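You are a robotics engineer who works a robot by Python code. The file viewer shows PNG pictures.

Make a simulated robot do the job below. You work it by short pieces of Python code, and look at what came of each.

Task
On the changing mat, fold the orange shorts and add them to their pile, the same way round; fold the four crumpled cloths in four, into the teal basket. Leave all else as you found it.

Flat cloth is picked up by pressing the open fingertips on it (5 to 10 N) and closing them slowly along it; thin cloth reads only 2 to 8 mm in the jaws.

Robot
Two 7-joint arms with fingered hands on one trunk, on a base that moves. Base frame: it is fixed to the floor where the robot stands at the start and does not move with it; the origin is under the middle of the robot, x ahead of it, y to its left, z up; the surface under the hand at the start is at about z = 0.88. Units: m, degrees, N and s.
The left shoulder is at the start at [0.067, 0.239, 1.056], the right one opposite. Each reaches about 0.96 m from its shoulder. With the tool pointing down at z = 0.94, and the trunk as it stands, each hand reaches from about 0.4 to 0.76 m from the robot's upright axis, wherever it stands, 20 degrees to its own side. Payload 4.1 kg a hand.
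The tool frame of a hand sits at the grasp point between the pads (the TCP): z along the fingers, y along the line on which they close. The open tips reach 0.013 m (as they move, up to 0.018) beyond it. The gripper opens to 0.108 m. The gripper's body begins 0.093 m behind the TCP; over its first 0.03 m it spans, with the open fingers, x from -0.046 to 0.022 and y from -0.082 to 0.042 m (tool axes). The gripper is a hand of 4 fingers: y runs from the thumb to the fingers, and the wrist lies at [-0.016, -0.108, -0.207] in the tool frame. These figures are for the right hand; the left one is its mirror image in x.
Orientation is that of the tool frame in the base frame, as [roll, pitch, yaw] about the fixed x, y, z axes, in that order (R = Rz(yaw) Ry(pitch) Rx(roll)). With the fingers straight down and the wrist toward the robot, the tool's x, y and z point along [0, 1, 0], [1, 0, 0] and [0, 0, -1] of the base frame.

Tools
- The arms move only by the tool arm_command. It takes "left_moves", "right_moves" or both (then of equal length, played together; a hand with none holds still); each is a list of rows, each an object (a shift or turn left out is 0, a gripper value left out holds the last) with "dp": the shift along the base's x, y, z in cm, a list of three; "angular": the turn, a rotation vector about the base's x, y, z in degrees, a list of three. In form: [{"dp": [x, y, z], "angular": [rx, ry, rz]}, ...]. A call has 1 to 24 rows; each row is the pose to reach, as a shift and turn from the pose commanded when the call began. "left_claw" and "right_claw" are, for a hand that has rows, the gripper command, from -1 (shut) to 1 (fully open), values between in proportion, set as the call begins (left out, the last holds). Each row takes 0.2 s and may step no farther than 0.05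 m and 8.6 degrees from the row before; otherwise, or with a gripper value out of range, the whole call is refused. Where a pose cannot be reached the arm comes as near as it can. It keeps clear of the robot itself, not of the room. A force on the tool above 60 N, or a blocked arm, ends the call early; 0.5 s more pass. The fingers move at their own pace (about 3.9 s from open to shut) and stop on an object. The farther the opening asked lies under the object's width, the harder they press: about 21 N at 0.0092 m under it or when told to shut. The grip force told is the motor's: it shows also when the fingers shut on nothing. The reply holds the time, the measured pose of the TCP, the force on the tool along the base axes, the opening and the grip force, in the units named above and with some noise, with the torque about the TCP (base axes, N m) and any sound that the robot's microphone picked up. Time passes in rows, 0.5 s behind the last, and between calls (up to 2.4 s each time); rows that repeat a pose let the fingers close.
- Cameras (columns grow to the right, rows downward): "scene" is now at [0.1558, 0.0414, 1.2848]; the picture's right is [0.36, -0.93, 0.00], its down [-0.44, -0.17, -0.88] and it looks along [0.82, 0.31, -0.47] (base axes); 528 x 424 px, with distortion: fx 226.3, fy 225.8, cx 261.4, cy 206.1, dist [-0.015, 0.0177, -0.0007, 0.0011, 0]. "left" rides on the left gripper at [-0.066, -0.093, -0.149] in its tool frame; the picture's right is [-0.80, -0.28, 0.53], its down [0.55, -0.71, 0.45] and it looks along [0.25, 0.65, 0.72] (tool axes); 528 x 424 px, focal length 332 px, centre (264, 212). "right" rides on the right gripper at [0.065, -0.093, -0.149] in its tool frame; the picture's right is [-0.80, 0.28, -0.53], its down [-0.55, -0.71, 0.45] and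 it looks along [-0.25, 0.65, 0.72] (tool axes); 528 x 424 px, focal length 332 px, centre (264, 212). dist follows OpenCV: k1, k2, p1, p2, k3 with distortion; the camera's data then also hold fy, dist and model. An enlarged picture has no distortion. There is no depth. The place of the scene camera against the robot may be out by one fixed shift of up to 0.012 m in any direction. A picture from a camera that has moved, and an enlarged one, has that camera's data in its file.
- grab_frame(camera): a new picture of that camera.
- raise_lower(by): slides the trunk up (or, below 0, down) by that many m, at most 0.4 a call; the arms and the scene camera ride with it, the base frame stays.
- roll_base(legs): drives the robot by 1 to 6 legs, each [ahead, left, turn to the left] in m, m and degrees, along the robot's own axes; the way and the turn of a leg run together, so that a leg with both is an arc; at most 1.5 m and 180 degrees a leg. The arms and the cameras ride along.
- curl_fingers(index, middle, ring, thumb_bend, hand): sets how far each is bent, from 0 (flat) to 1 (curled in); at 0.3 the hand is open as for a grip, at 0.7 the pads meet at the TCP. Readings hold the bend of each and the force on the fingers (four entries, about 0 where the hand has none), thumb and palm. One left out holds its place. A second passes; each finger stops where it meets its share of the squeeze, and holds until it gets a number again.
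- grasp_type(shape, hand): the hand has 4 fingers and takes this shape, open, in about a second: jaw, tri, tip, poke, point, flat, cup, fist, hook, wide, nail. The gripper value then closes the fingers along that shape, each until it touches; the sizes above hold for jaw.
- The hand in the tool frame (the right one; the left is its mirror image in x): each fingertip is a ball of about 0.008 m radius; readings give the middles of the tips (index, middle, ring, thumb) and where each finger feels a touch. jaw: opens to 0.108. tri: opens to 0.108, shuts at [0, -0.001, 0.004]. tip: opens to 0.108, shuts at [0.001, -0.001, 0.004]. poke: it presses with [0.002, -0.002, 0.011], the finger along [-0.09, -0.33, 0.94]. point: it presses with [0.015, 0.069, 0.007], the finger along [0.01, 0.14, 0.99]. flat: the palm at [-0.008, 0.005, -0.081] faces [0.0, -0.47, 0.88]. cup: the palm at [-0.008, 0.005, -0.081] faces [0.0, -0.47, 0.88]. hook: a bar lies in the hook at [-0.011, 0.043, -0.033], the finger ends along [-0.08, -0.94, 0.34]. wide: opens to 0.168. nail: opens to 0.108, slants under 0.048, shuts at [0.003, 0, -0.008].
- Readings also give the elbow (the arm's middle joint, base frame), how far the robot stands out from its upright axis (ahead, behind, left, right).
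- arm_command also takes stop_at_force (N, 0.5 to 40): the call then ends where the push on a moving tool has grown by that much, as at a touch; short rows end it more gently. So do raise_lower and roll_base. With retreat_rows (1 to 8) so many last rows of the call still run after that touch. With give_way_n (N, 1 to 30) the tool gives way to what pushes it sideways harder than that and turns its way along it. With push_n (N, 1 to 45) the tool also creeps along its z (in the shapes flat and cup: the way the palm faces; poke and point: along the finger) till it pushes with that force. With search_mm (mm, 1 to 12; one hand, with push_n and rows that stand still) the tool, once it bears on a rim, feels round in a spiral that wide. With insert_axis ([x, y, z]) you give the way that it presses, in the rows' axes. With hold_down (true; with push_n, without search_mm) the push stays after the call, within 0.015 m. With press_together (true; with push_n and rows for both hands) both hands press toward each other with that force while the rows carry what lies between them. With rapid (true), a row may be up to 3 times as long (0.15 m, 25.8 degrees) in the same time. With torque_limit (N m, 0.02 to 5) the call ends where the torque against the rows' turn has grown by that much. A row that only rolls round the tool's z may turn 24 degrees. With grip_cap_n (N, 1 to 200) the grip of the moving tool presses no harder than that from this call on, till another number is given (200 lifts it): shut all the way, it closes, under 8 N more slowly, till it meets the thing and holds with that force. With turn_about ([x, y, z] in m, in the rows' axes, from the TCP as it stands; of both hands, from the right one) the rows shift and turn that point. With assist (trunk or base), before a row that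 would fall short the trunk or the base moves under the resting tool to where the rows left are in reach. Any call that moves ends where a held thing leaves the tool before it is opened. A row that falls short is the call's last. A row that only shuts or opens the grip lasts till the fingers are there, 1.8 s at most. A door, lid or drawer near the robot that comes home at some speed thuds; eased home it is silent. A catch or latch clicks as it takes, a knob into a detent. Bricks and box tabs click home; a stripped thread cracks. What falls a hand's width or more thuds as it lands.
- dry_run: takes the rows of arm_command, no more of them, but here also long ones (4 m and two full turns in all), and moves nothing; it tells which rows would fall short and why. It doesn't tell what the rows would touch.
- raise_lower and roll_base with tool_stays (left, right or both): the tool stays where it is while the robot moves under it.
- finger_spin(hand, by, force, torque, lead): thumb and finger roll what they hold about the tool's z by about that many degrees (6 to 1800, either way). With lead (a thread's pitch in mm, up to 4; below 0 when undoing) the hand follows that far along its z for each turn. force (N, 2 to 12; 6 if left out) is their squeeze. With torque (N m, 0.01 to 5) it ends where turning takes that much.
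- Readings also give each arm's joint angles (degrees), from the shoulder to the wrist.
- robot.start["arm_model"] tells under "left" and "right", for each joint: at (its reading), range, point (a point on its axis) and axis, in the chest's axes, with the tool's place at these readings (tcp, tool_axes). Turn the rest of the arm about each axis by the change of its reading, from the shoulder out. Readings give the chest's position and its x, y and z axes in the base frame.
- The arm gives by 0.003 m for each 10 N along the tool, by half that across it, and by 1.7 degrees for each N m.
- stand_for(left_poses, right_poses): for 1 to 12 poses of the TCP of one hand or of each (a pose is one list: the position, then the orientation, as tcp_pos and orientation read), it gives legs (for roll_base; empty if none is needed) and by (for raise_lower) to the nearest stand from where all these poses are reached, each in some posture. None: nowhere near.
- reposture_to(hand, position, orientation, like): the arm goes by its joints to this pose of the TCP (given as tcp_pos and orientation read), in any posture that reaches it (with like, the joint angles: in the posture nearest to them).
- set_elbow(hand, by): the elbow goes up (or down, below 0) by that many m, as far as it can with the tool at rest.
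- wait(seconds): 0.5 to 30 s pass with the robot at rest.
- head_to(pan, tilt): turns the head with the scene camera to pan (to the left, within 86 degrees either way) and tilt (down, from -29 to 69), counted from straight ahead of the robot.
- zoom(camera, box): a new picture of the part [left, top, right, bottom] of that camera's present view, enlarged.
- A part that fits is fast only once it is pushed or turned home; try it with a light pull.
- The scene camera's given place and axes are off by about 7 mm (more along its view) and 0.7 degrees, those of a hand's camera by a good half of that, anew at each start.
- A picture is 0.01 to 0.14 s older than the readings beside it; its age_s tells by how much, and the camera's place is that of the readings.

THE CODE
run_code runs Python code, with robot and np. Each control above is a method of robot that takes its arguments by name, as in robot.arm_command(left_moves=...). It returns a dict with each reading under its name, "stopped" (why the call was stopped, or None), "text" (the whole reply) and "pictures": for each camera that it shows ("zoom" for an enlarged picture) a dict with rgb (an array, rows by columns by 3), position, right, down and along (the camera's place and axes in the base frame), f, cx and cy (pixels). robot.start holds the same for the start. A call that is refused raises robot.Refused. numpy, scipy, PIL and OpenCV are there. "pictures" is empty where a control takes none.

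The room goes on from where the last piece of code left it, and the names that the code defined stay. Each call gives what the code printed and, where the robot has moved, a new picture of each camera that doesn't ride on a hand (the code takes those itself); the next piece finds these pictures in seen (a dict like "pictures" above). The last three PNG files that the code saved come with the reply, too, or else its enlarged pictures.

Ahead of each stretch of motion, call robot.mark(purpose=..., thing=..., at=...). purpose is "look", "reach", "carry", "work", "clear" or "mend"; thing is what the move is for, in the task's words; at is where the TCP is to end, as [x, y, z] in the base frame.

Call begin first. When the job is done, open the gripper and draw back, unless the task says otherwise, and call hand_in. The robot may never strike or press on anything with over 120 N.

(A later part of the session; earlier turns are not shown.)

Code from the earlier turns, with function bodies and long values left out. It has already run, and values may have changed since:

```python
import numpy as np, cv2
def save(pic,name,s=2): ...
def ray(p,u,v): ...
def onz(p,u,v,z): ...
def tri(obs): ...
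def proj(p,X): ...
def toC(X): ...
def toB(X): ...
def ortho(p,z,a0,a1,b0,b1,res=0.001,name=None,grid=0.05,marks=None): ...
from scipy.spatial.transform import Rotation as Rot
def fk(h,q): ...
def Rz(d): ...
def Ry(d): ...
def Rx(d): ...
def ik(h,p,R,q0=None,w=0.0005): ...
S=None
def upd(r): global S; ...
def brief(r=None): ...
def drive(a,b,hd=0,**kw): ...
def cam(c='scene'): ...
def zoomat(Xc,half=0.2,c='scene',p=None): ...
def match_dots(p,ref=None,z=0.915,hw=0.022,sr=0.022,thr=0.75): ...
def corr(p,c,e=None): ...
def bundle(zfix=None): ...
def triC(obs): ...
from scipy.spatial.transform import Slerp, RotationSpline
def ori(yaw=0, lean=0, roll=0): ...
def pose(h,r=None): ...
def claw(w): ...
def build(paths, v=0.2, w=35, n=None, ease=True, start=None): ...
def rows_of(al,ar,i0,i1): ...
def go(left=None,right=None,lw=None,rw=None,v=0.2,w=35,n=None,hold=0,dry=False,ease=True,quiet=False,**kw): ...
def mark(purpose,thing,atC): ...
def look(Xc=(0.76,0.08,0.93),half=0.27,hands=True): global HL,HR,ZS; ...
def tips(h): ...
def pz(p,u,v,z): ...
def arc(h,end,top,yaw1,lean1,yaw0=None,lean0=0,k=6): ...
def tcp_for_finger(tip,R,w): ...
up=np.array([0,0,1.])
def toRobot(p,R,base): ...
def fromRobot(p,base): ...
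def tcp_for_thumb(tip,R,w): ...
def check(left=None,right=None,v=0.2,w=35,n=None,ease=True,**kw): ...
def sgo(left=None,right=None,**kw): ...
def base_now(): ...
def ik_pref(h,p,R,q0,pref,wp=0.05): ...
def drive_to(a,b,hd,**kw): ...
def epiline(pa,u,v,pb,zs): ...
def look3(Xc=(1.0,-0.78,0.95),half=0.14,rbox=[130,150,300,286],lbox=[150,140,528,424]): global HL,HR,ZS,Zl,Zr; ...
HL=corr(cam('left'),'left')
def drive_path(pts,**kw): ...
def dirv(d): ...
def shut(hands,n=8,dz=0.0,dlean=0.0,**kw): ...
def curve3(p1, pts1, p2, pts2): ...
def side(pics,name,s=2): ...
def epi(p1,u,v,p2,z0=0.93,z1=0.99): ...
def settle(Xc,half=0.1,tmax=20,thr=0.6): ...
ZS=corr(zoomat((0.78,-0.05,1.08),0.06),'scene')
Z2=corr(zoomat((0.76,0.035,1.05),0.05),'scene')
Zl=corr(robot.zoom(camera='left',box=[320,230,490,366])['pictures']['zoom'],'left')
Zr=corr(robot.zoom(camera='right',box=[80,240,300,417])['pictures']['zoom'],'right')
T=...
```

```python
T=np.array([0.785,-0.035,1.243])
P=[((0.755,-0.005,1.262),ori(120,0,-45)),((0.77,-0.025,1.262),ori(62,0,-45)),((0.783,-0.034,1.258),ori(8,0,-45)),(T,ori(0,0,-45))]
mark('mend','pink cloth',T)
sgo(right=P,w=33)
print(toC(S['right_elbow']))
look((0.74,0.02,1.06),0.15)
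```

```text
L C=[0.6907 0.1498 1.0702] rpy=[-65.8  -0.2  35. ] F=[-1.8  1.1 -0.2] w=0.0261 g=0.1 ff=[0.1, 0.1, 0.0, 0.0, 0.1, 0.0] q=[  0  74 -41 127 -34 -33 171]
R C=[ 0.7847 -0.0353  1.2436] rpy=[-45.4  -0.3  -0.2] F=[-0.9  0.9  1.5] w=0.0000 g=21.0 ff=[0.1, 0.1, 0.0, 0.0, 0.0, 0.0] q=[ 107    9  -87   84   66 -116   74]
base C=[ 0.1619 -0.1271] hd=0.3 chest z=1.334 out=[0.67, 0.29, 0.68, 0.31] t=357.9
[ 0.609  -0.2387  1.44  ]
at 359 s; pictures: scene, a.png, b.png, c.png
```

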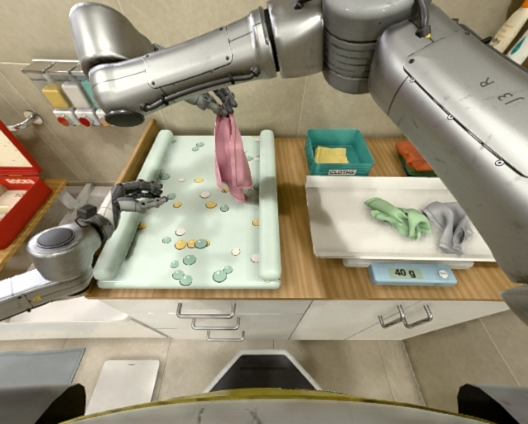

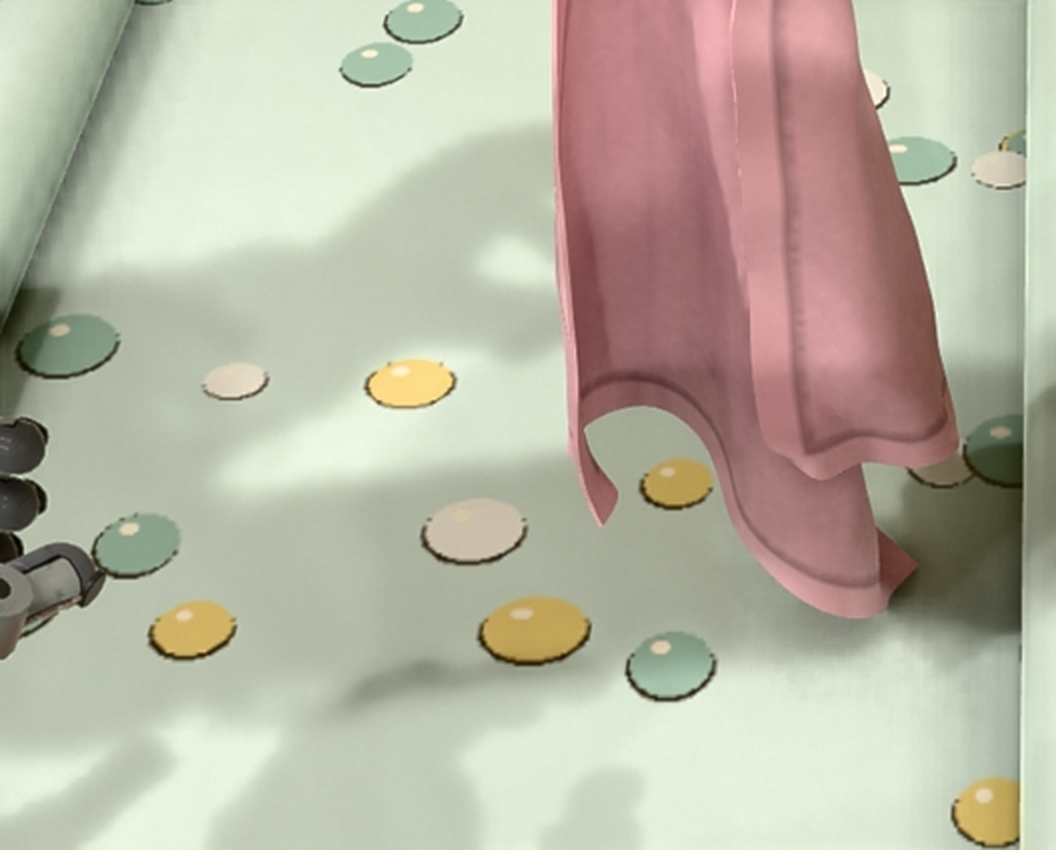

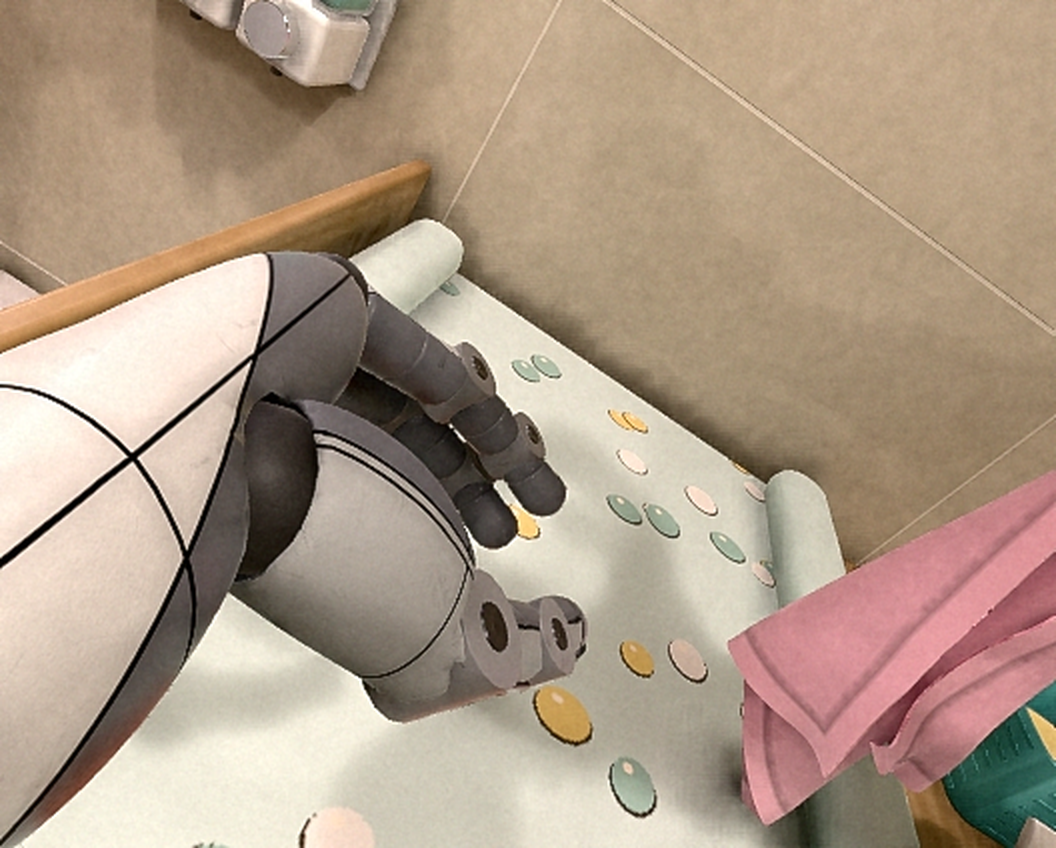

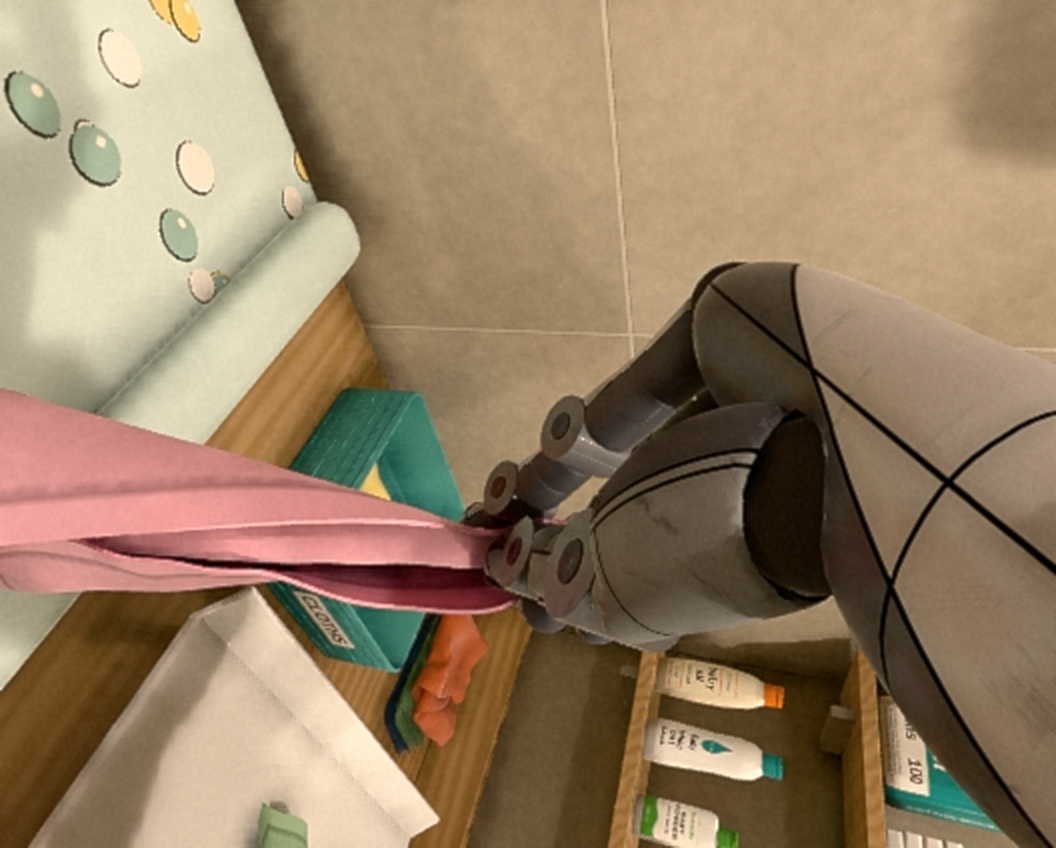

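```python
Z2=corr(zoomat((0.75,0.0,1.05),0.05),'scene');save(Z2,'a.png')
Zl=corr(robot.zoom(camera='left',box=[340,273,528,424])['pictures']['zoom'],'left');save(Zl,'b.png')
print('A',triC([(ZS,602,526),(HL,825,780)]),'fold',triC([(ZS,585,430),(HL,728,643)]))
E=curve3(ZS,[(583,480),(570,440),(567,370),(558,270)],HL,[(825,780),(850,752),(880,715),(930,668),(990,612),(1055,552)])
```

```text
A (array([0.7185, 0.0072, 1.0358]), array([0.0015, 0.0015])) fold (array([0.7874, 0.026 , 1.0066]), array([0.0017, 0.0017]))
(583, 480) [857. 743.] (array([0.7212, 0.0102, 1.0541]), array([0., 0.]))
(570, 440) [879. 717.] (array([0.7243, 0.0121, 1.0667]), array([0., 0.]))
(567, 370) [922. 675.] (array([0.7313, 0.0106, 1.0861]), array([0.0001, 0.0001]))
(558, 270) [987. 615.] (array([0.7397, 0.0095, 1.114 ]), array([0., 0.]))
at 360 s; pictures: a.png, b.png
```

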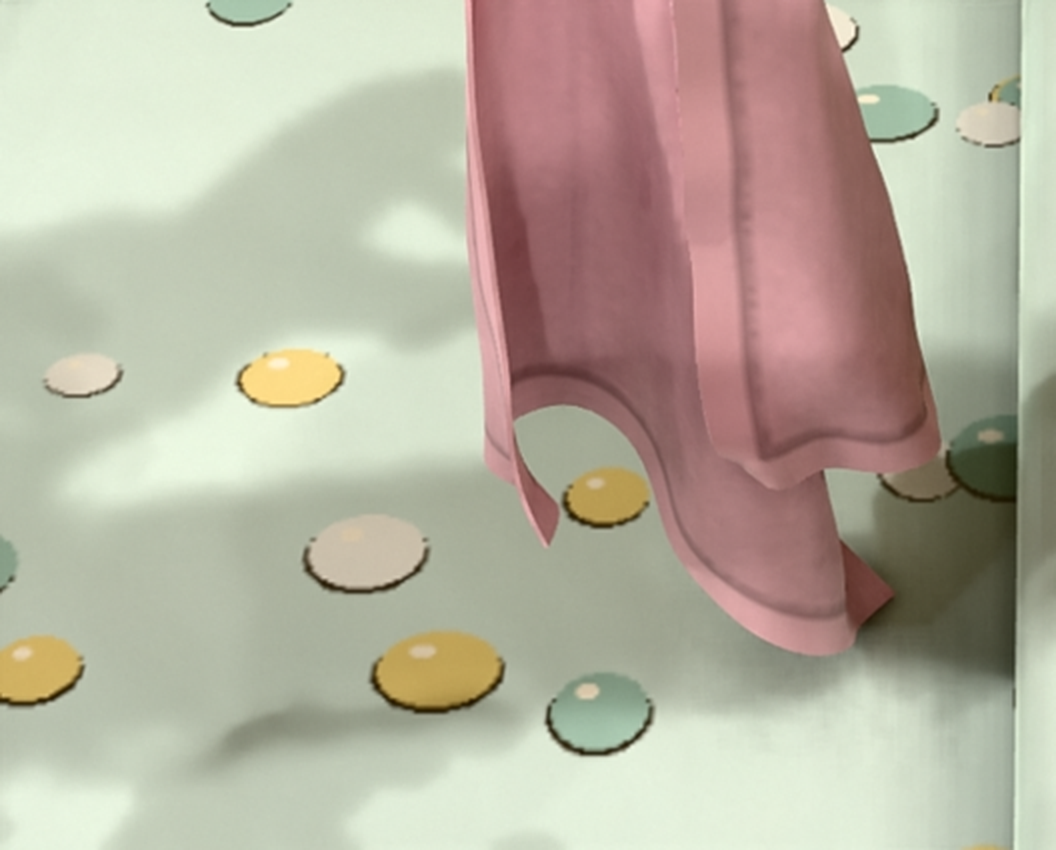

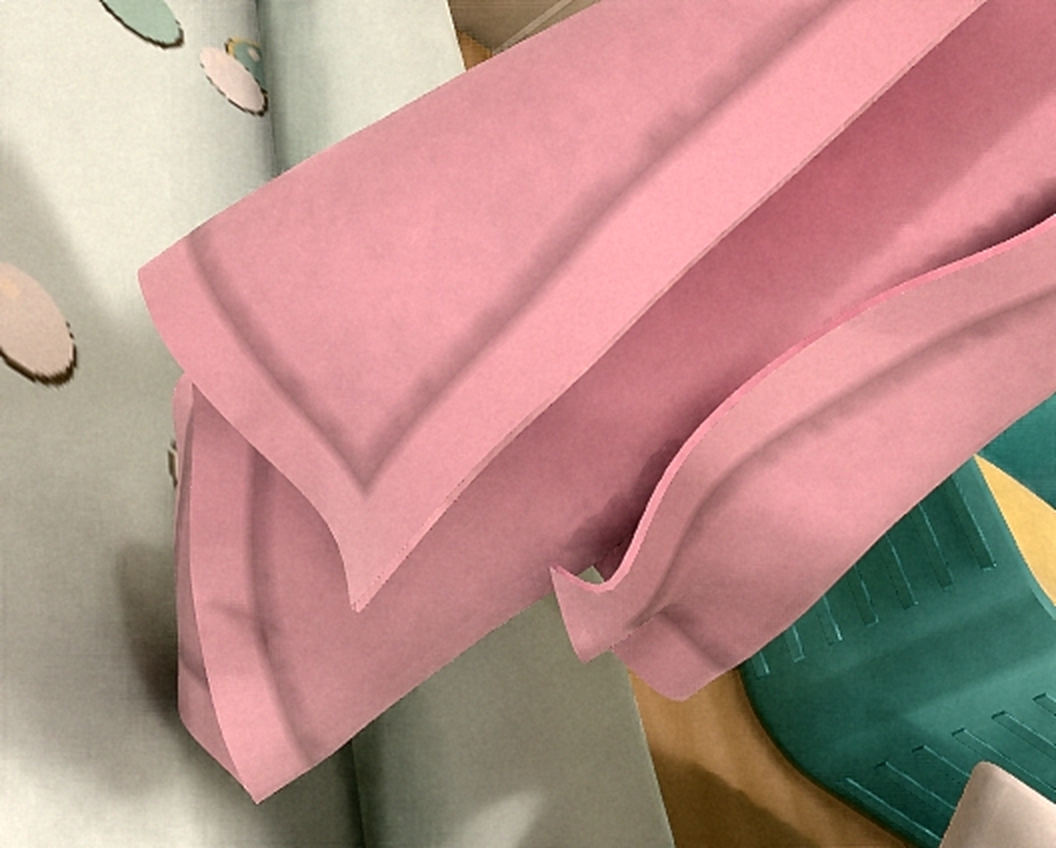

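```python
tipc=np.array([0.7405,0.013,1.047])
for az in [5,-5,-15,-25]:
    RL=ori(az+90,0,-68);g=tipc-RL[:,2]*0.004
    P=[((0.685,0.075,1.065),ori((az+90+35)/2,0,-67)),(g-dirv(8)*0.045+up*0.01,RL),(g,RL)]
    ok=check(left=P);print(az,ok)
    if ok: break
```

```text
5 True
at 360 s; pictures: scene
```

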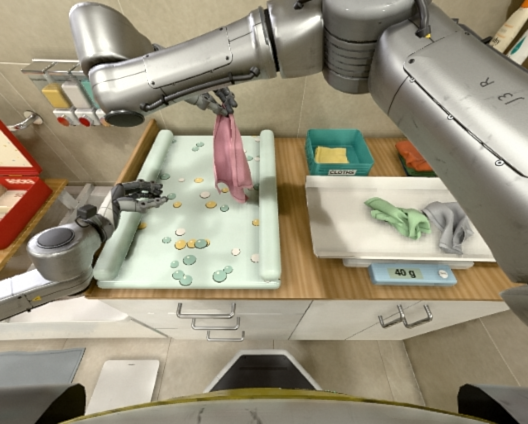

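```python
az=-5
RL=ori(az+90,0,-68);g=tipc-RL[:,2]*0.004
P=[((0.682,0.075,1.065),ori((az+90+35)/2,0,-67)),(g-dirv(8)*0.045+up*0.01,RL),(g,RL)]
mark('mend','pink cloth',g)
sgo(left=P,v=0.09,w=28)
print(tips('left'),toC(S['left_elbow']))
Z2=corr(zoomat((0.75,0.0,1.05),0.05),'scene');save(Z2,'a.png')
Zl=corr(robot.zoom(camera='left',box=[170,190,390,367])['pictures']['zoom'],'left');save(Zl,'b.png')
```

```text
L C=[0.7366 0.0136 1.0488] rpy=[-68.1   0.2  85.1] F=[-1.   0.7 -0.9] w=0.0261 g=0.1 ff=[0.0, 0.0, 0.0, 0.1, 0.0, 0.0] q=[ 13  11 -48 111 -56 -97 148]
R C=[ 0.7849 -0.035   1.2438] rpy=[-45.4  -0.3  -0.1] F=[-0.7  1.2  0.5] w=0.0000 g=21.0 ff=[0.0, 0.0, 0.0, 0.0, 0.0, 0.1] q=[ 107    8  -87   83   66 -116   73]
base C=[ 0.1619 -0.1272] hd=0.3 chest z=1.335 out=[0.67, 0.29, 0.36, 0.31] t=363.0
[[ 0.7454  0.0327  1.0552]
 [ 0.7388  0.0331  1.0381]
 [ 0.7276  0.0357  1.023 ]
 [ 0.7378 -0.0085  1.0462]] [0.342  0.1583 0.969 ]
at 363 s; pictures: scene, a.png, b.png
```

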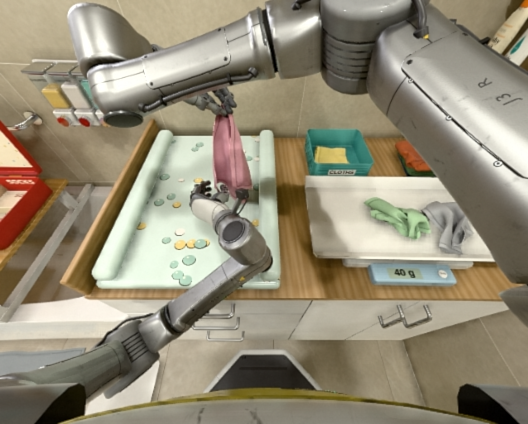

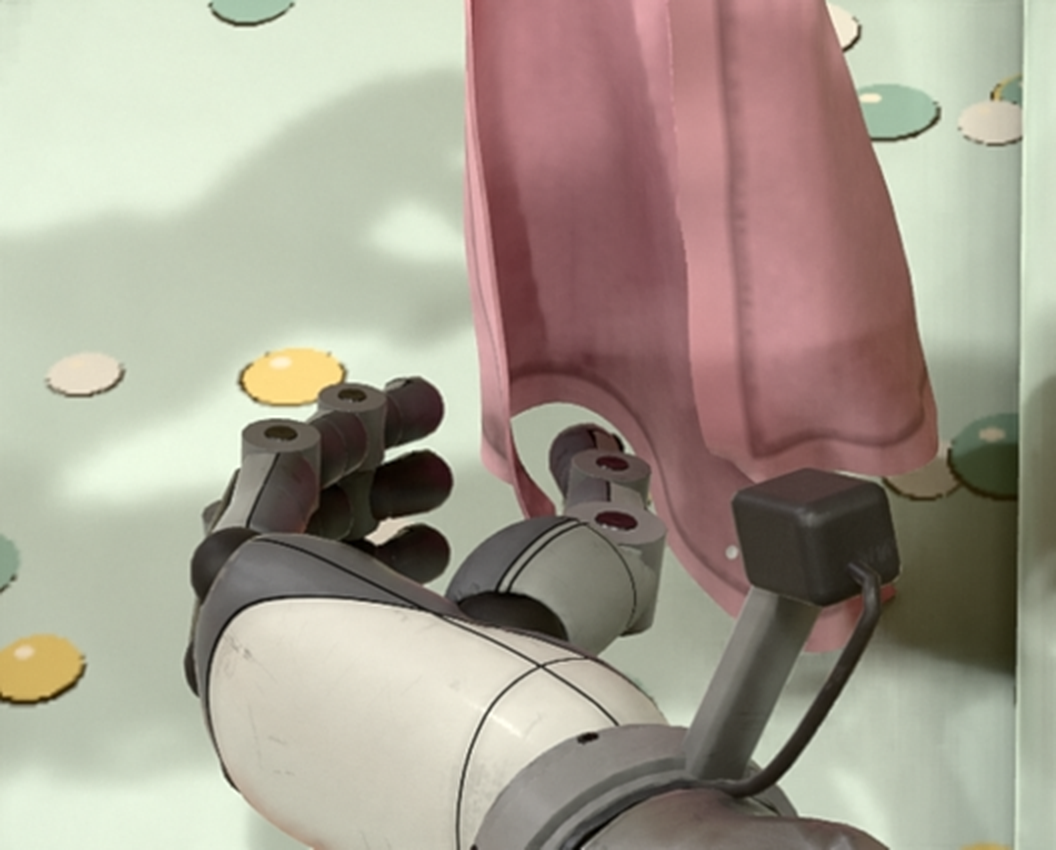

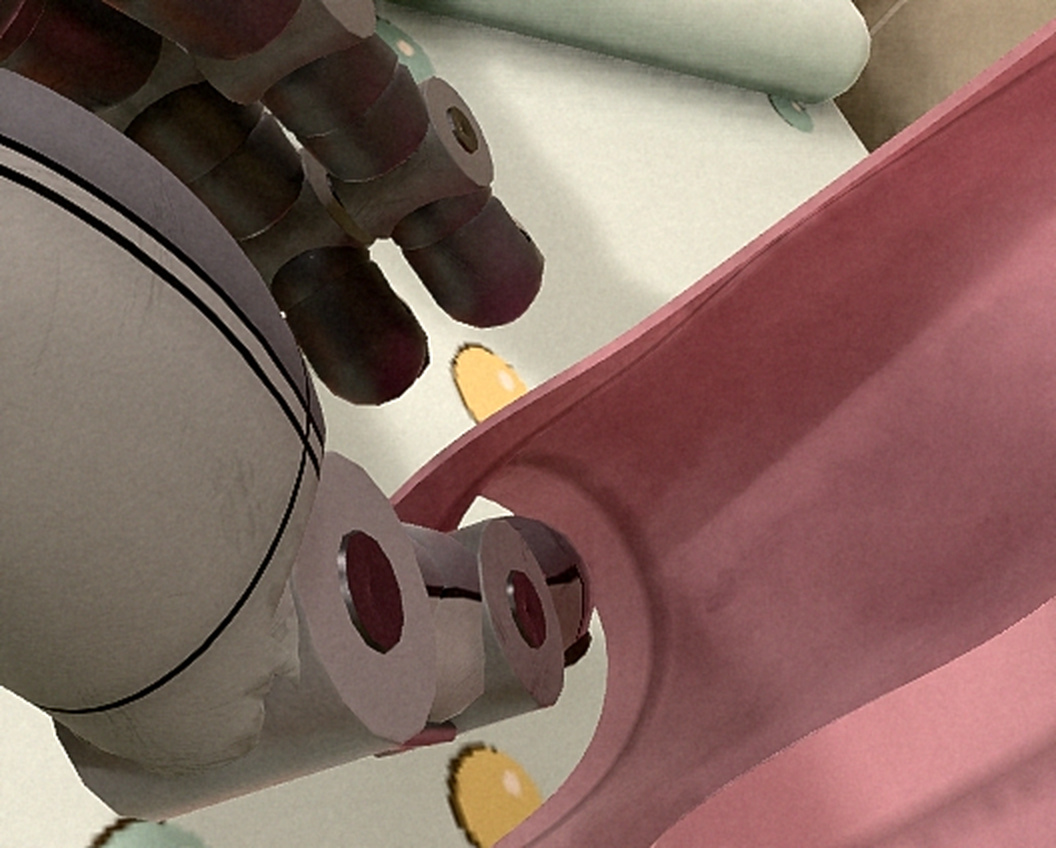

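```python
p,R=pose('left')
go(left=[(p+[0.002,0.001,0.002],R)],lw=0,n=2,hold=5,ease=False)
def stretch_path(eL,RL,eR,RR,slack=0.015,k=6):
    pl,Rl=pose('left');pr,Rr=pose('right')
    m0=(pl+pr)/2;m1=(np.array(eL)+eR)/2;d0=pl-pr;d1=np.array(eL)-eR
    n0=np.linalg.norm(d0);n1=np.linalg.norm(d1);u0=d0/n0;u1=d1/n1;om=np.arccos(np.clip(u0@u1,-1,1))
    sl=Slerp([0,1],Rot.from_matrix([Rl,RL]));sr=Slerp([0,1],Rot.from_matrix([Rr,RR]))
    L=[];Rr_=[]
    for i in range(1,k+1):
        t=i/k;u=(np.sin((1-t)*om)*u0+np.sin(t*om)*u1)/np.sin(om)
        n=n0+(n1-n0)*t-slack*np.sin(np.pi*t)**0.6 if i<k else n1
        m=m0+(m1-m0)*t
        L.append((m+u*n/2,sl(t).as_matrix()));Rr_.append((m-u*n/2,sr(t).as_matrix()))
    print('hold distance %.3f -> %.3f'%(n0,n1))
    return L,Rr_
Zl=corr(robot.zoom(camera='left',box=[170,190,390,367])['pictures']['zoom'],'left');save(Zl,'b.png')
L,Rr_=stretch_path([0.71,0.172,1.18],ori(-5,20,-8),np.array([0.71,-0.03,1.18]),ori(8,18,0))
print(check(L,Rr_))
```

```text
L C=[0.7385 0.0148 1.0507] rpy=[-68.1   0.2  85.1] F=[-1.  -0.1 -0.3] w=0.0000 g=20.8 ff=[0.0, 0.1, 0.0, 0.1, 0.0, 0.0] q=[ 13  11 -48 111 -56 -97 148]
R C=[ 0.7851 -0.035   1.2434] rpy=[-45.4  -0.3  -0.1] F=[-1.   1.4 -0.3] w=0.0000 g=21.1 ff=[0.1, 0.1, 0.1, 0.0, 0.0, 0.0] q=[ 107    8  -87   83   66 -116   73]
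base C=[ 0.1619 -0.1271] hd=0.3 chest z=1.335 out=[0.67, 0.29, 0.36, 0.31] t=365.0
hold distance 0.204 -> 0.202
True
at 366 s; pictures: scene, b.png
```

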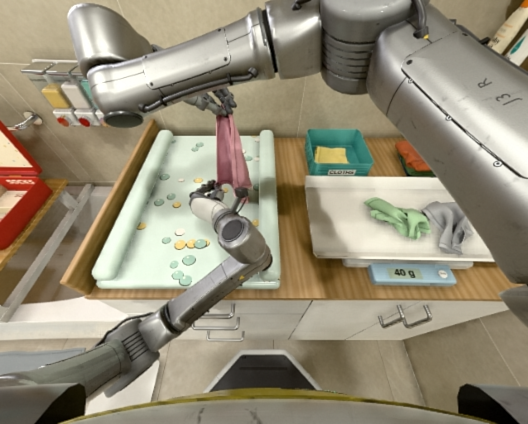

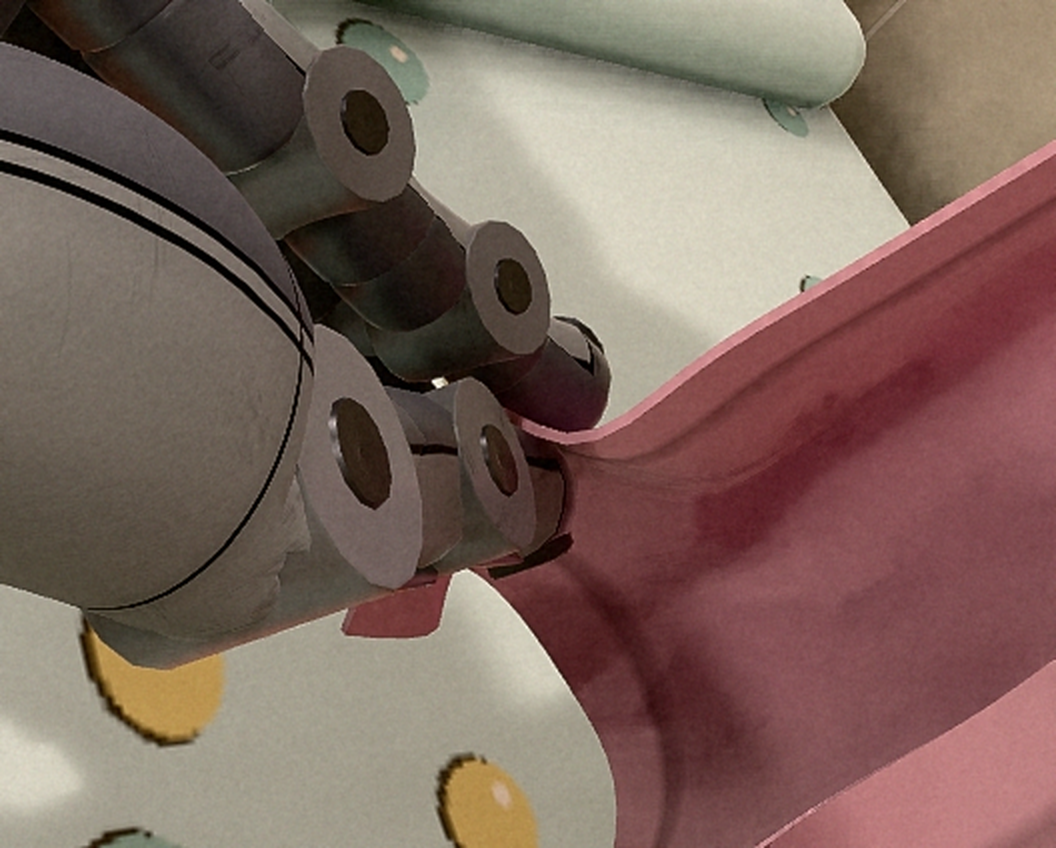

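```python
mark('work','pink cloth',L[-1][0])
go(L,Rr_,w=32)
print(toC(S['left_elbow']),toC(S['right_elbow']))
look((0.72,0.07,1.07),0.2)
```

```text
L C=[0.7097 0.1705 1.1798] rpy=[ -7.9 -19.8  -5. ] F=[-0.6  0.2  0. ] w=0.0000 g=21.1 ff=[0.1, 0.1, 0.0, 0.1, 0.0, 0.1] q=[ 26  89 -37 144  26 -52  82]
R C=[ 0.7109 -0.0306  1.1802] rpy=[  0.2 -18.    7.9] F=[ 0.2 -1.8  1.7] w=0.0000 g=20.7 ff=[0.1, 0.0, 0.0, 0.0, 0.0, 0.0] q=[ 98  30 -94 129  36 -92 119]
base C=[ 0.1619 -0.1271] hd=0.3 chest z=1.335 out=[0.59, 0.29, 0.69, 0.35] t=370.9
[0.3216 0.4889 1.335 ] [ 0.6294 -0.3939  1.423 ]
at 372 s; pictures: scene, a.png, b.png, c.png
```

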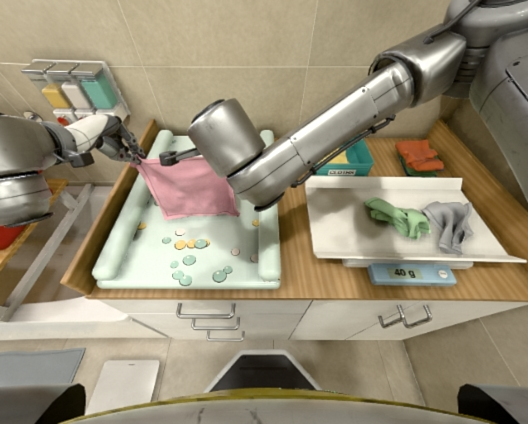

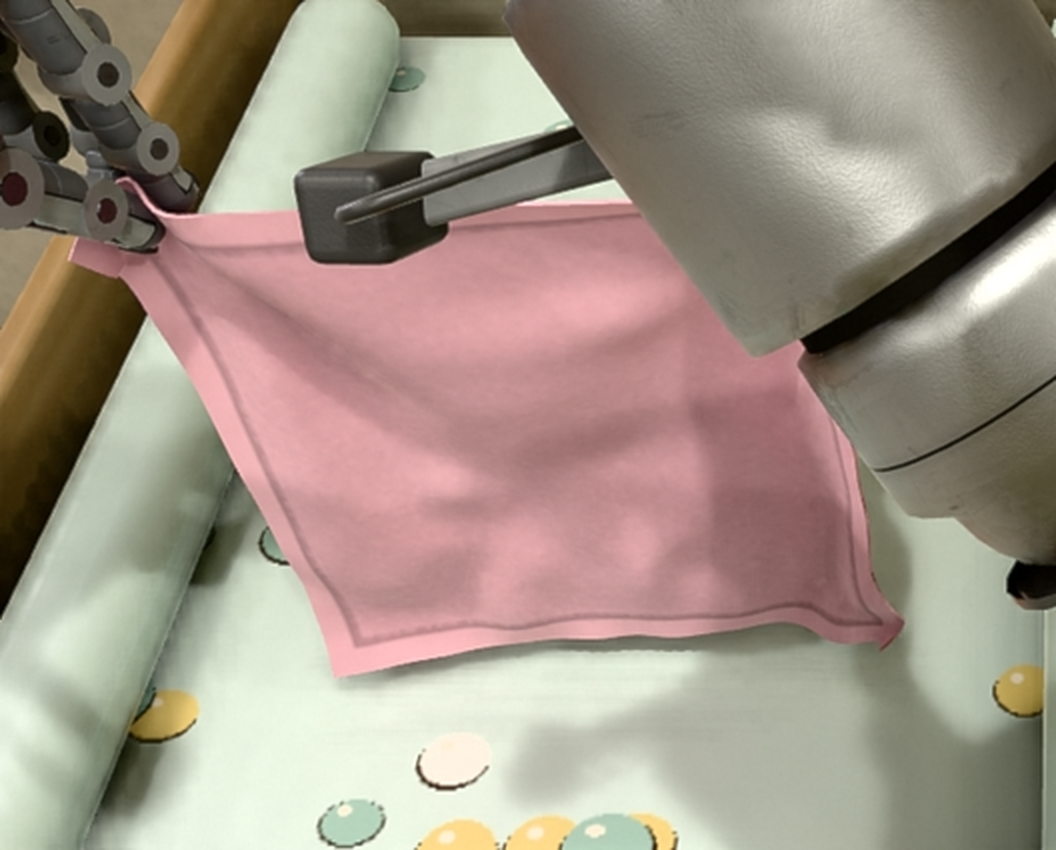

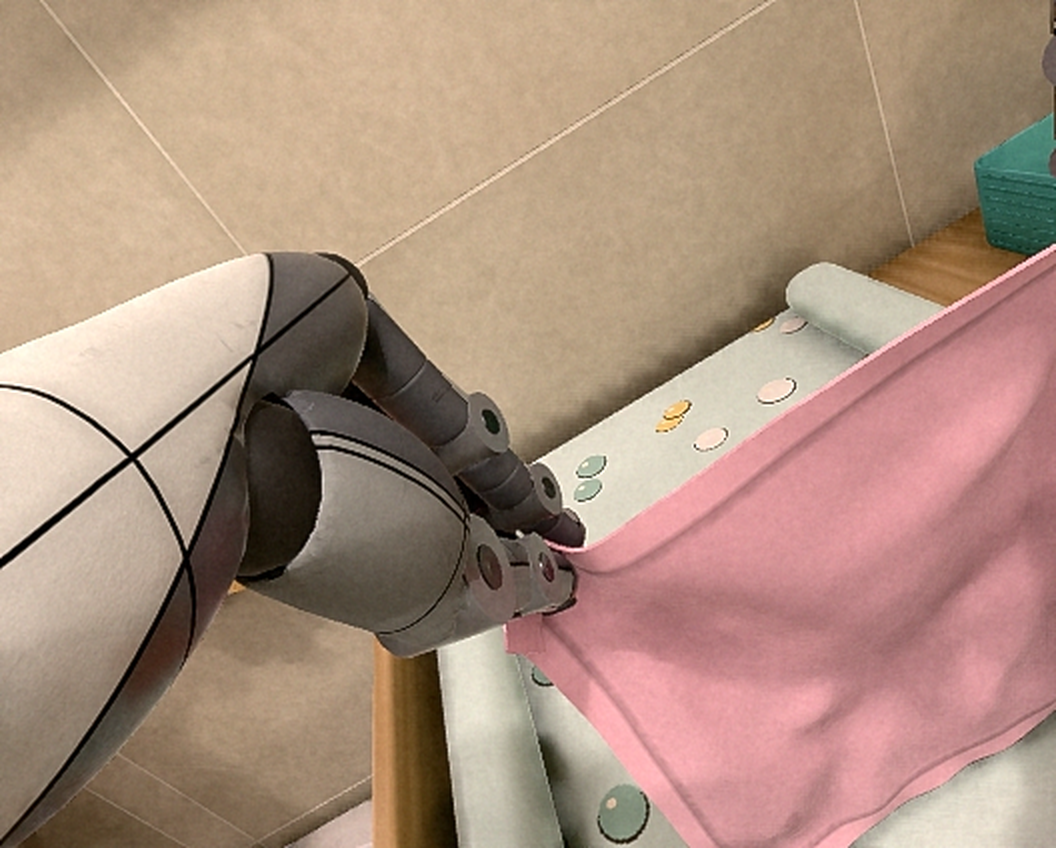

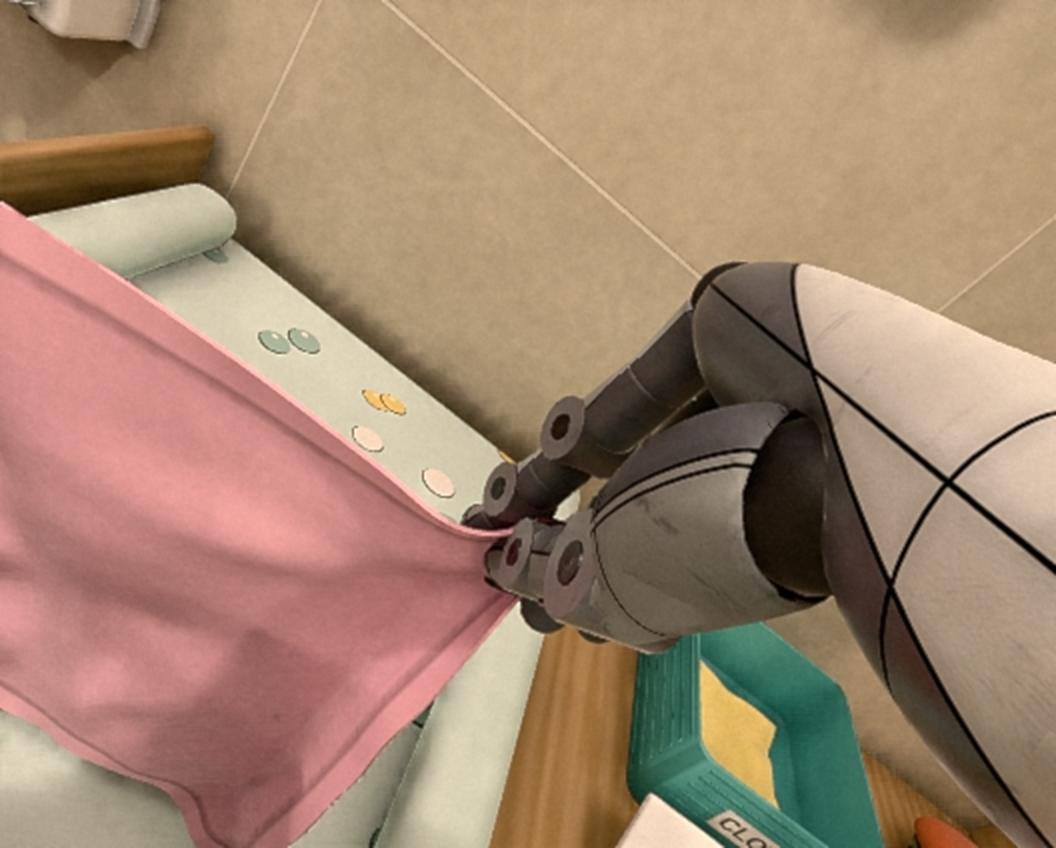

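```python
wp=[(0.724,1.143),(0.80,1.08),(0.88,1.012),(0.938,0.967)]
L=[((a,0.173,z),ori(-5,l,-8)) for (a,z),l in zip(wp,[18,14,10,10])]
Rr_=[((a,-0.031,z),ori(8,l,2)) for (a,z),l in zip(wp,[17,14,10,10])]
mark('work','pink cloth',Rr_[-1][0])
sgo(L,Rr_,v=0.13)
look3((0.83,0.07,0.93),0.18,rbox=[0,150,341,424],lbox=[187,150,528,424])
```

```text
L C=[0.9378 0.1733 0.9668] rpy=[ -8.1 -10.   -4.9] F=[-0.7  0.5  0.3] w=0.0000 g=20.3 ff=[0.1, 0.0, 0.1, 0.0, 0.0, 0.0] q=[ 45  53 -58  87  37 -38  54]
R C=[ 0.9371 -0.0308  0.9663] rpy=[ 2.  -9.9  8.2] F=[-1.5  0.   1.2] w=0.0000 g=21.0 ff=[0.0, 0.0, 0.1, 0.0, 0.0, 0.0] q=[  81   17 -103   71   33  -48  100]
base C=[ 0.1619 -0.1271] hd=0.3 chest z=1.335 out=[0.82, 0.29, 0.58, 0.31] t=375.5
at 376 s; pictures: scene, a.png, b.png, c.png
```

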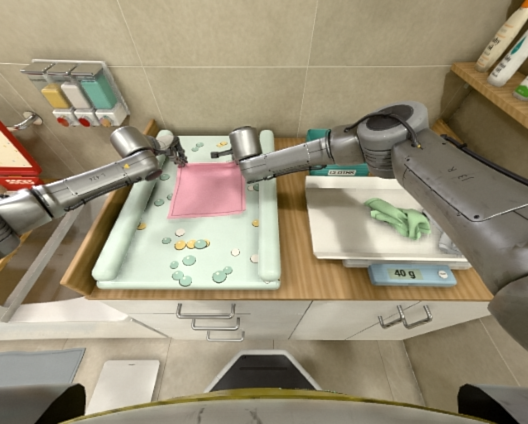

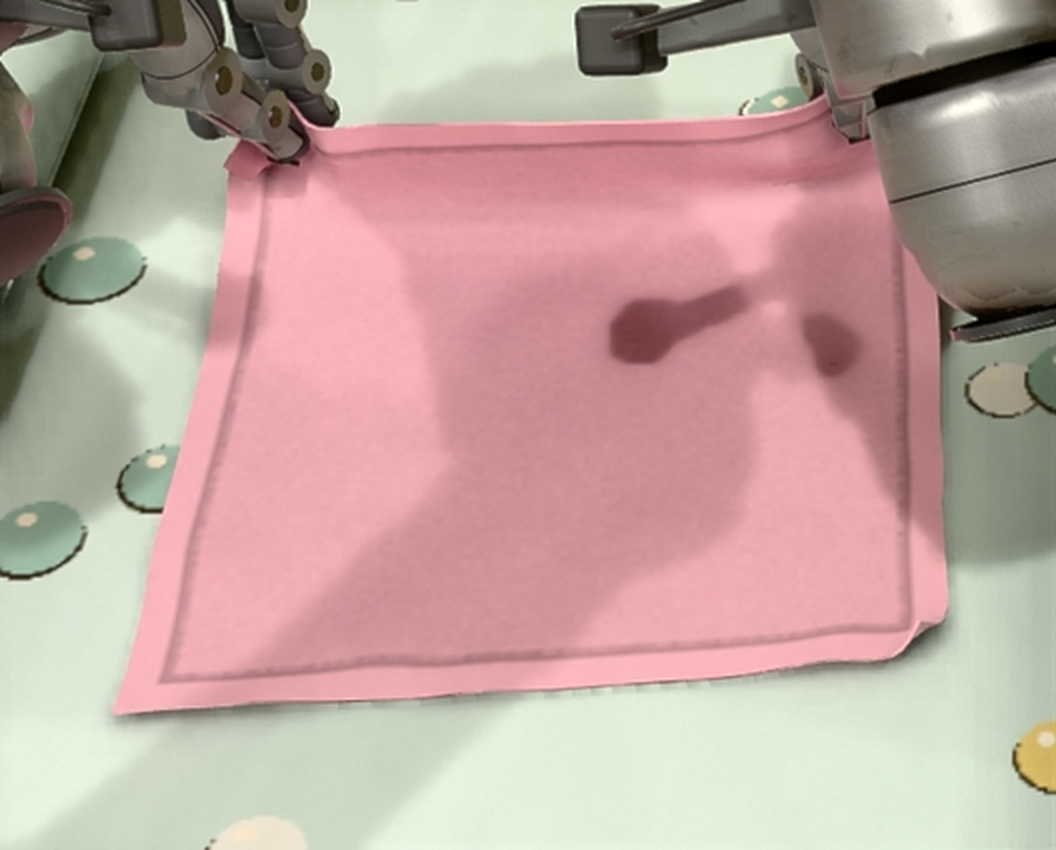

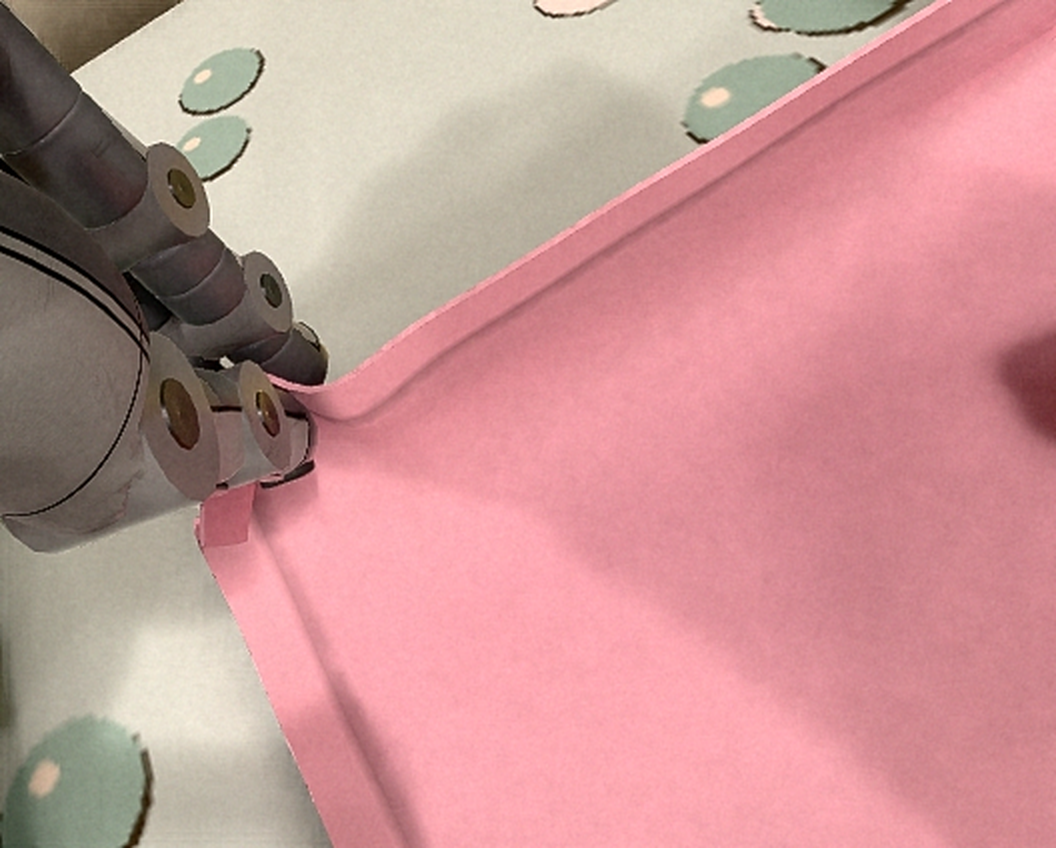

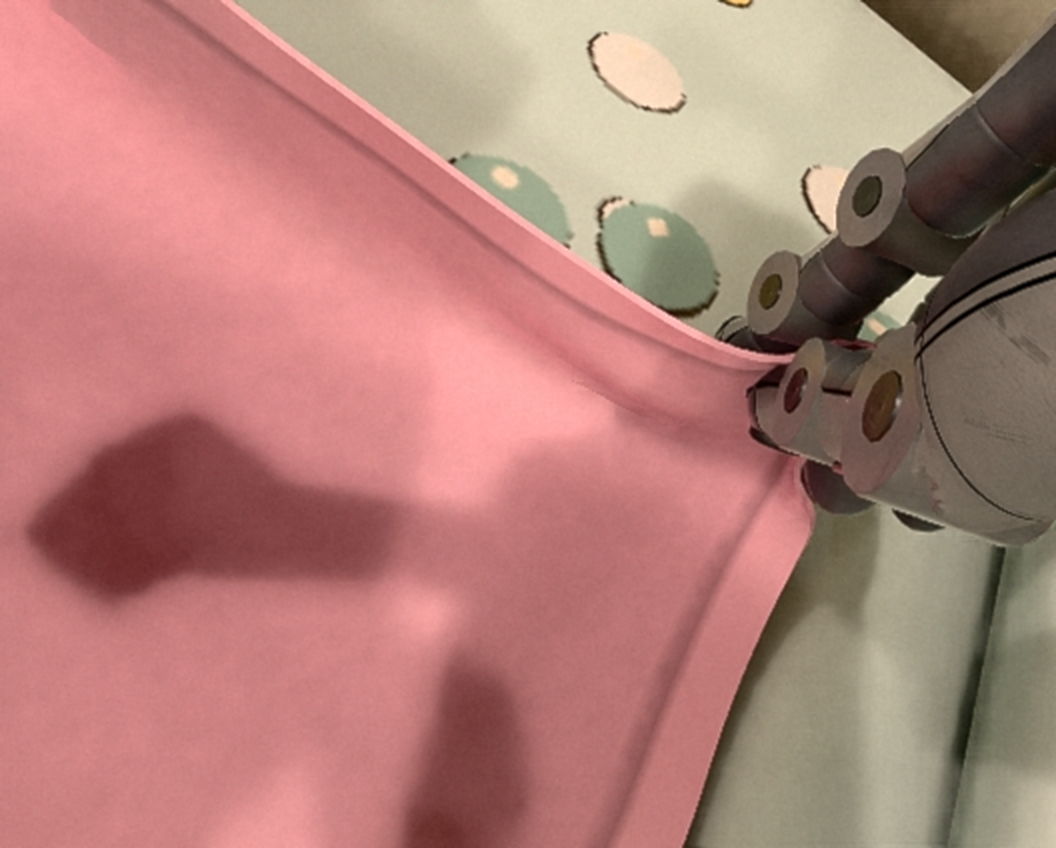

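```python
import inspect
look((0.82,0.07,0.93),0.22)
for h in ['left','right']: print(h,pose(h)[0].round(4),tips(h).round(3))
```

```text
left [0.9378 0.1733 0.9668] [[0.943 0.163 0.964]
 [0.94  0.18  0.961]
 [0.941 0.201 0.962]
 [0.932 0.173 0.962]]
right [ 0.9371 -0.0308  0.9663] [[ 0.944 -0.017  0.962]
 [ 0.934 -0.044  0.963]
 [ 0.941 -0.057  0.966]
 [ 0.938 -0.027  0.964]]
at 376 s; pictures: a.png, b.png, c.png
```

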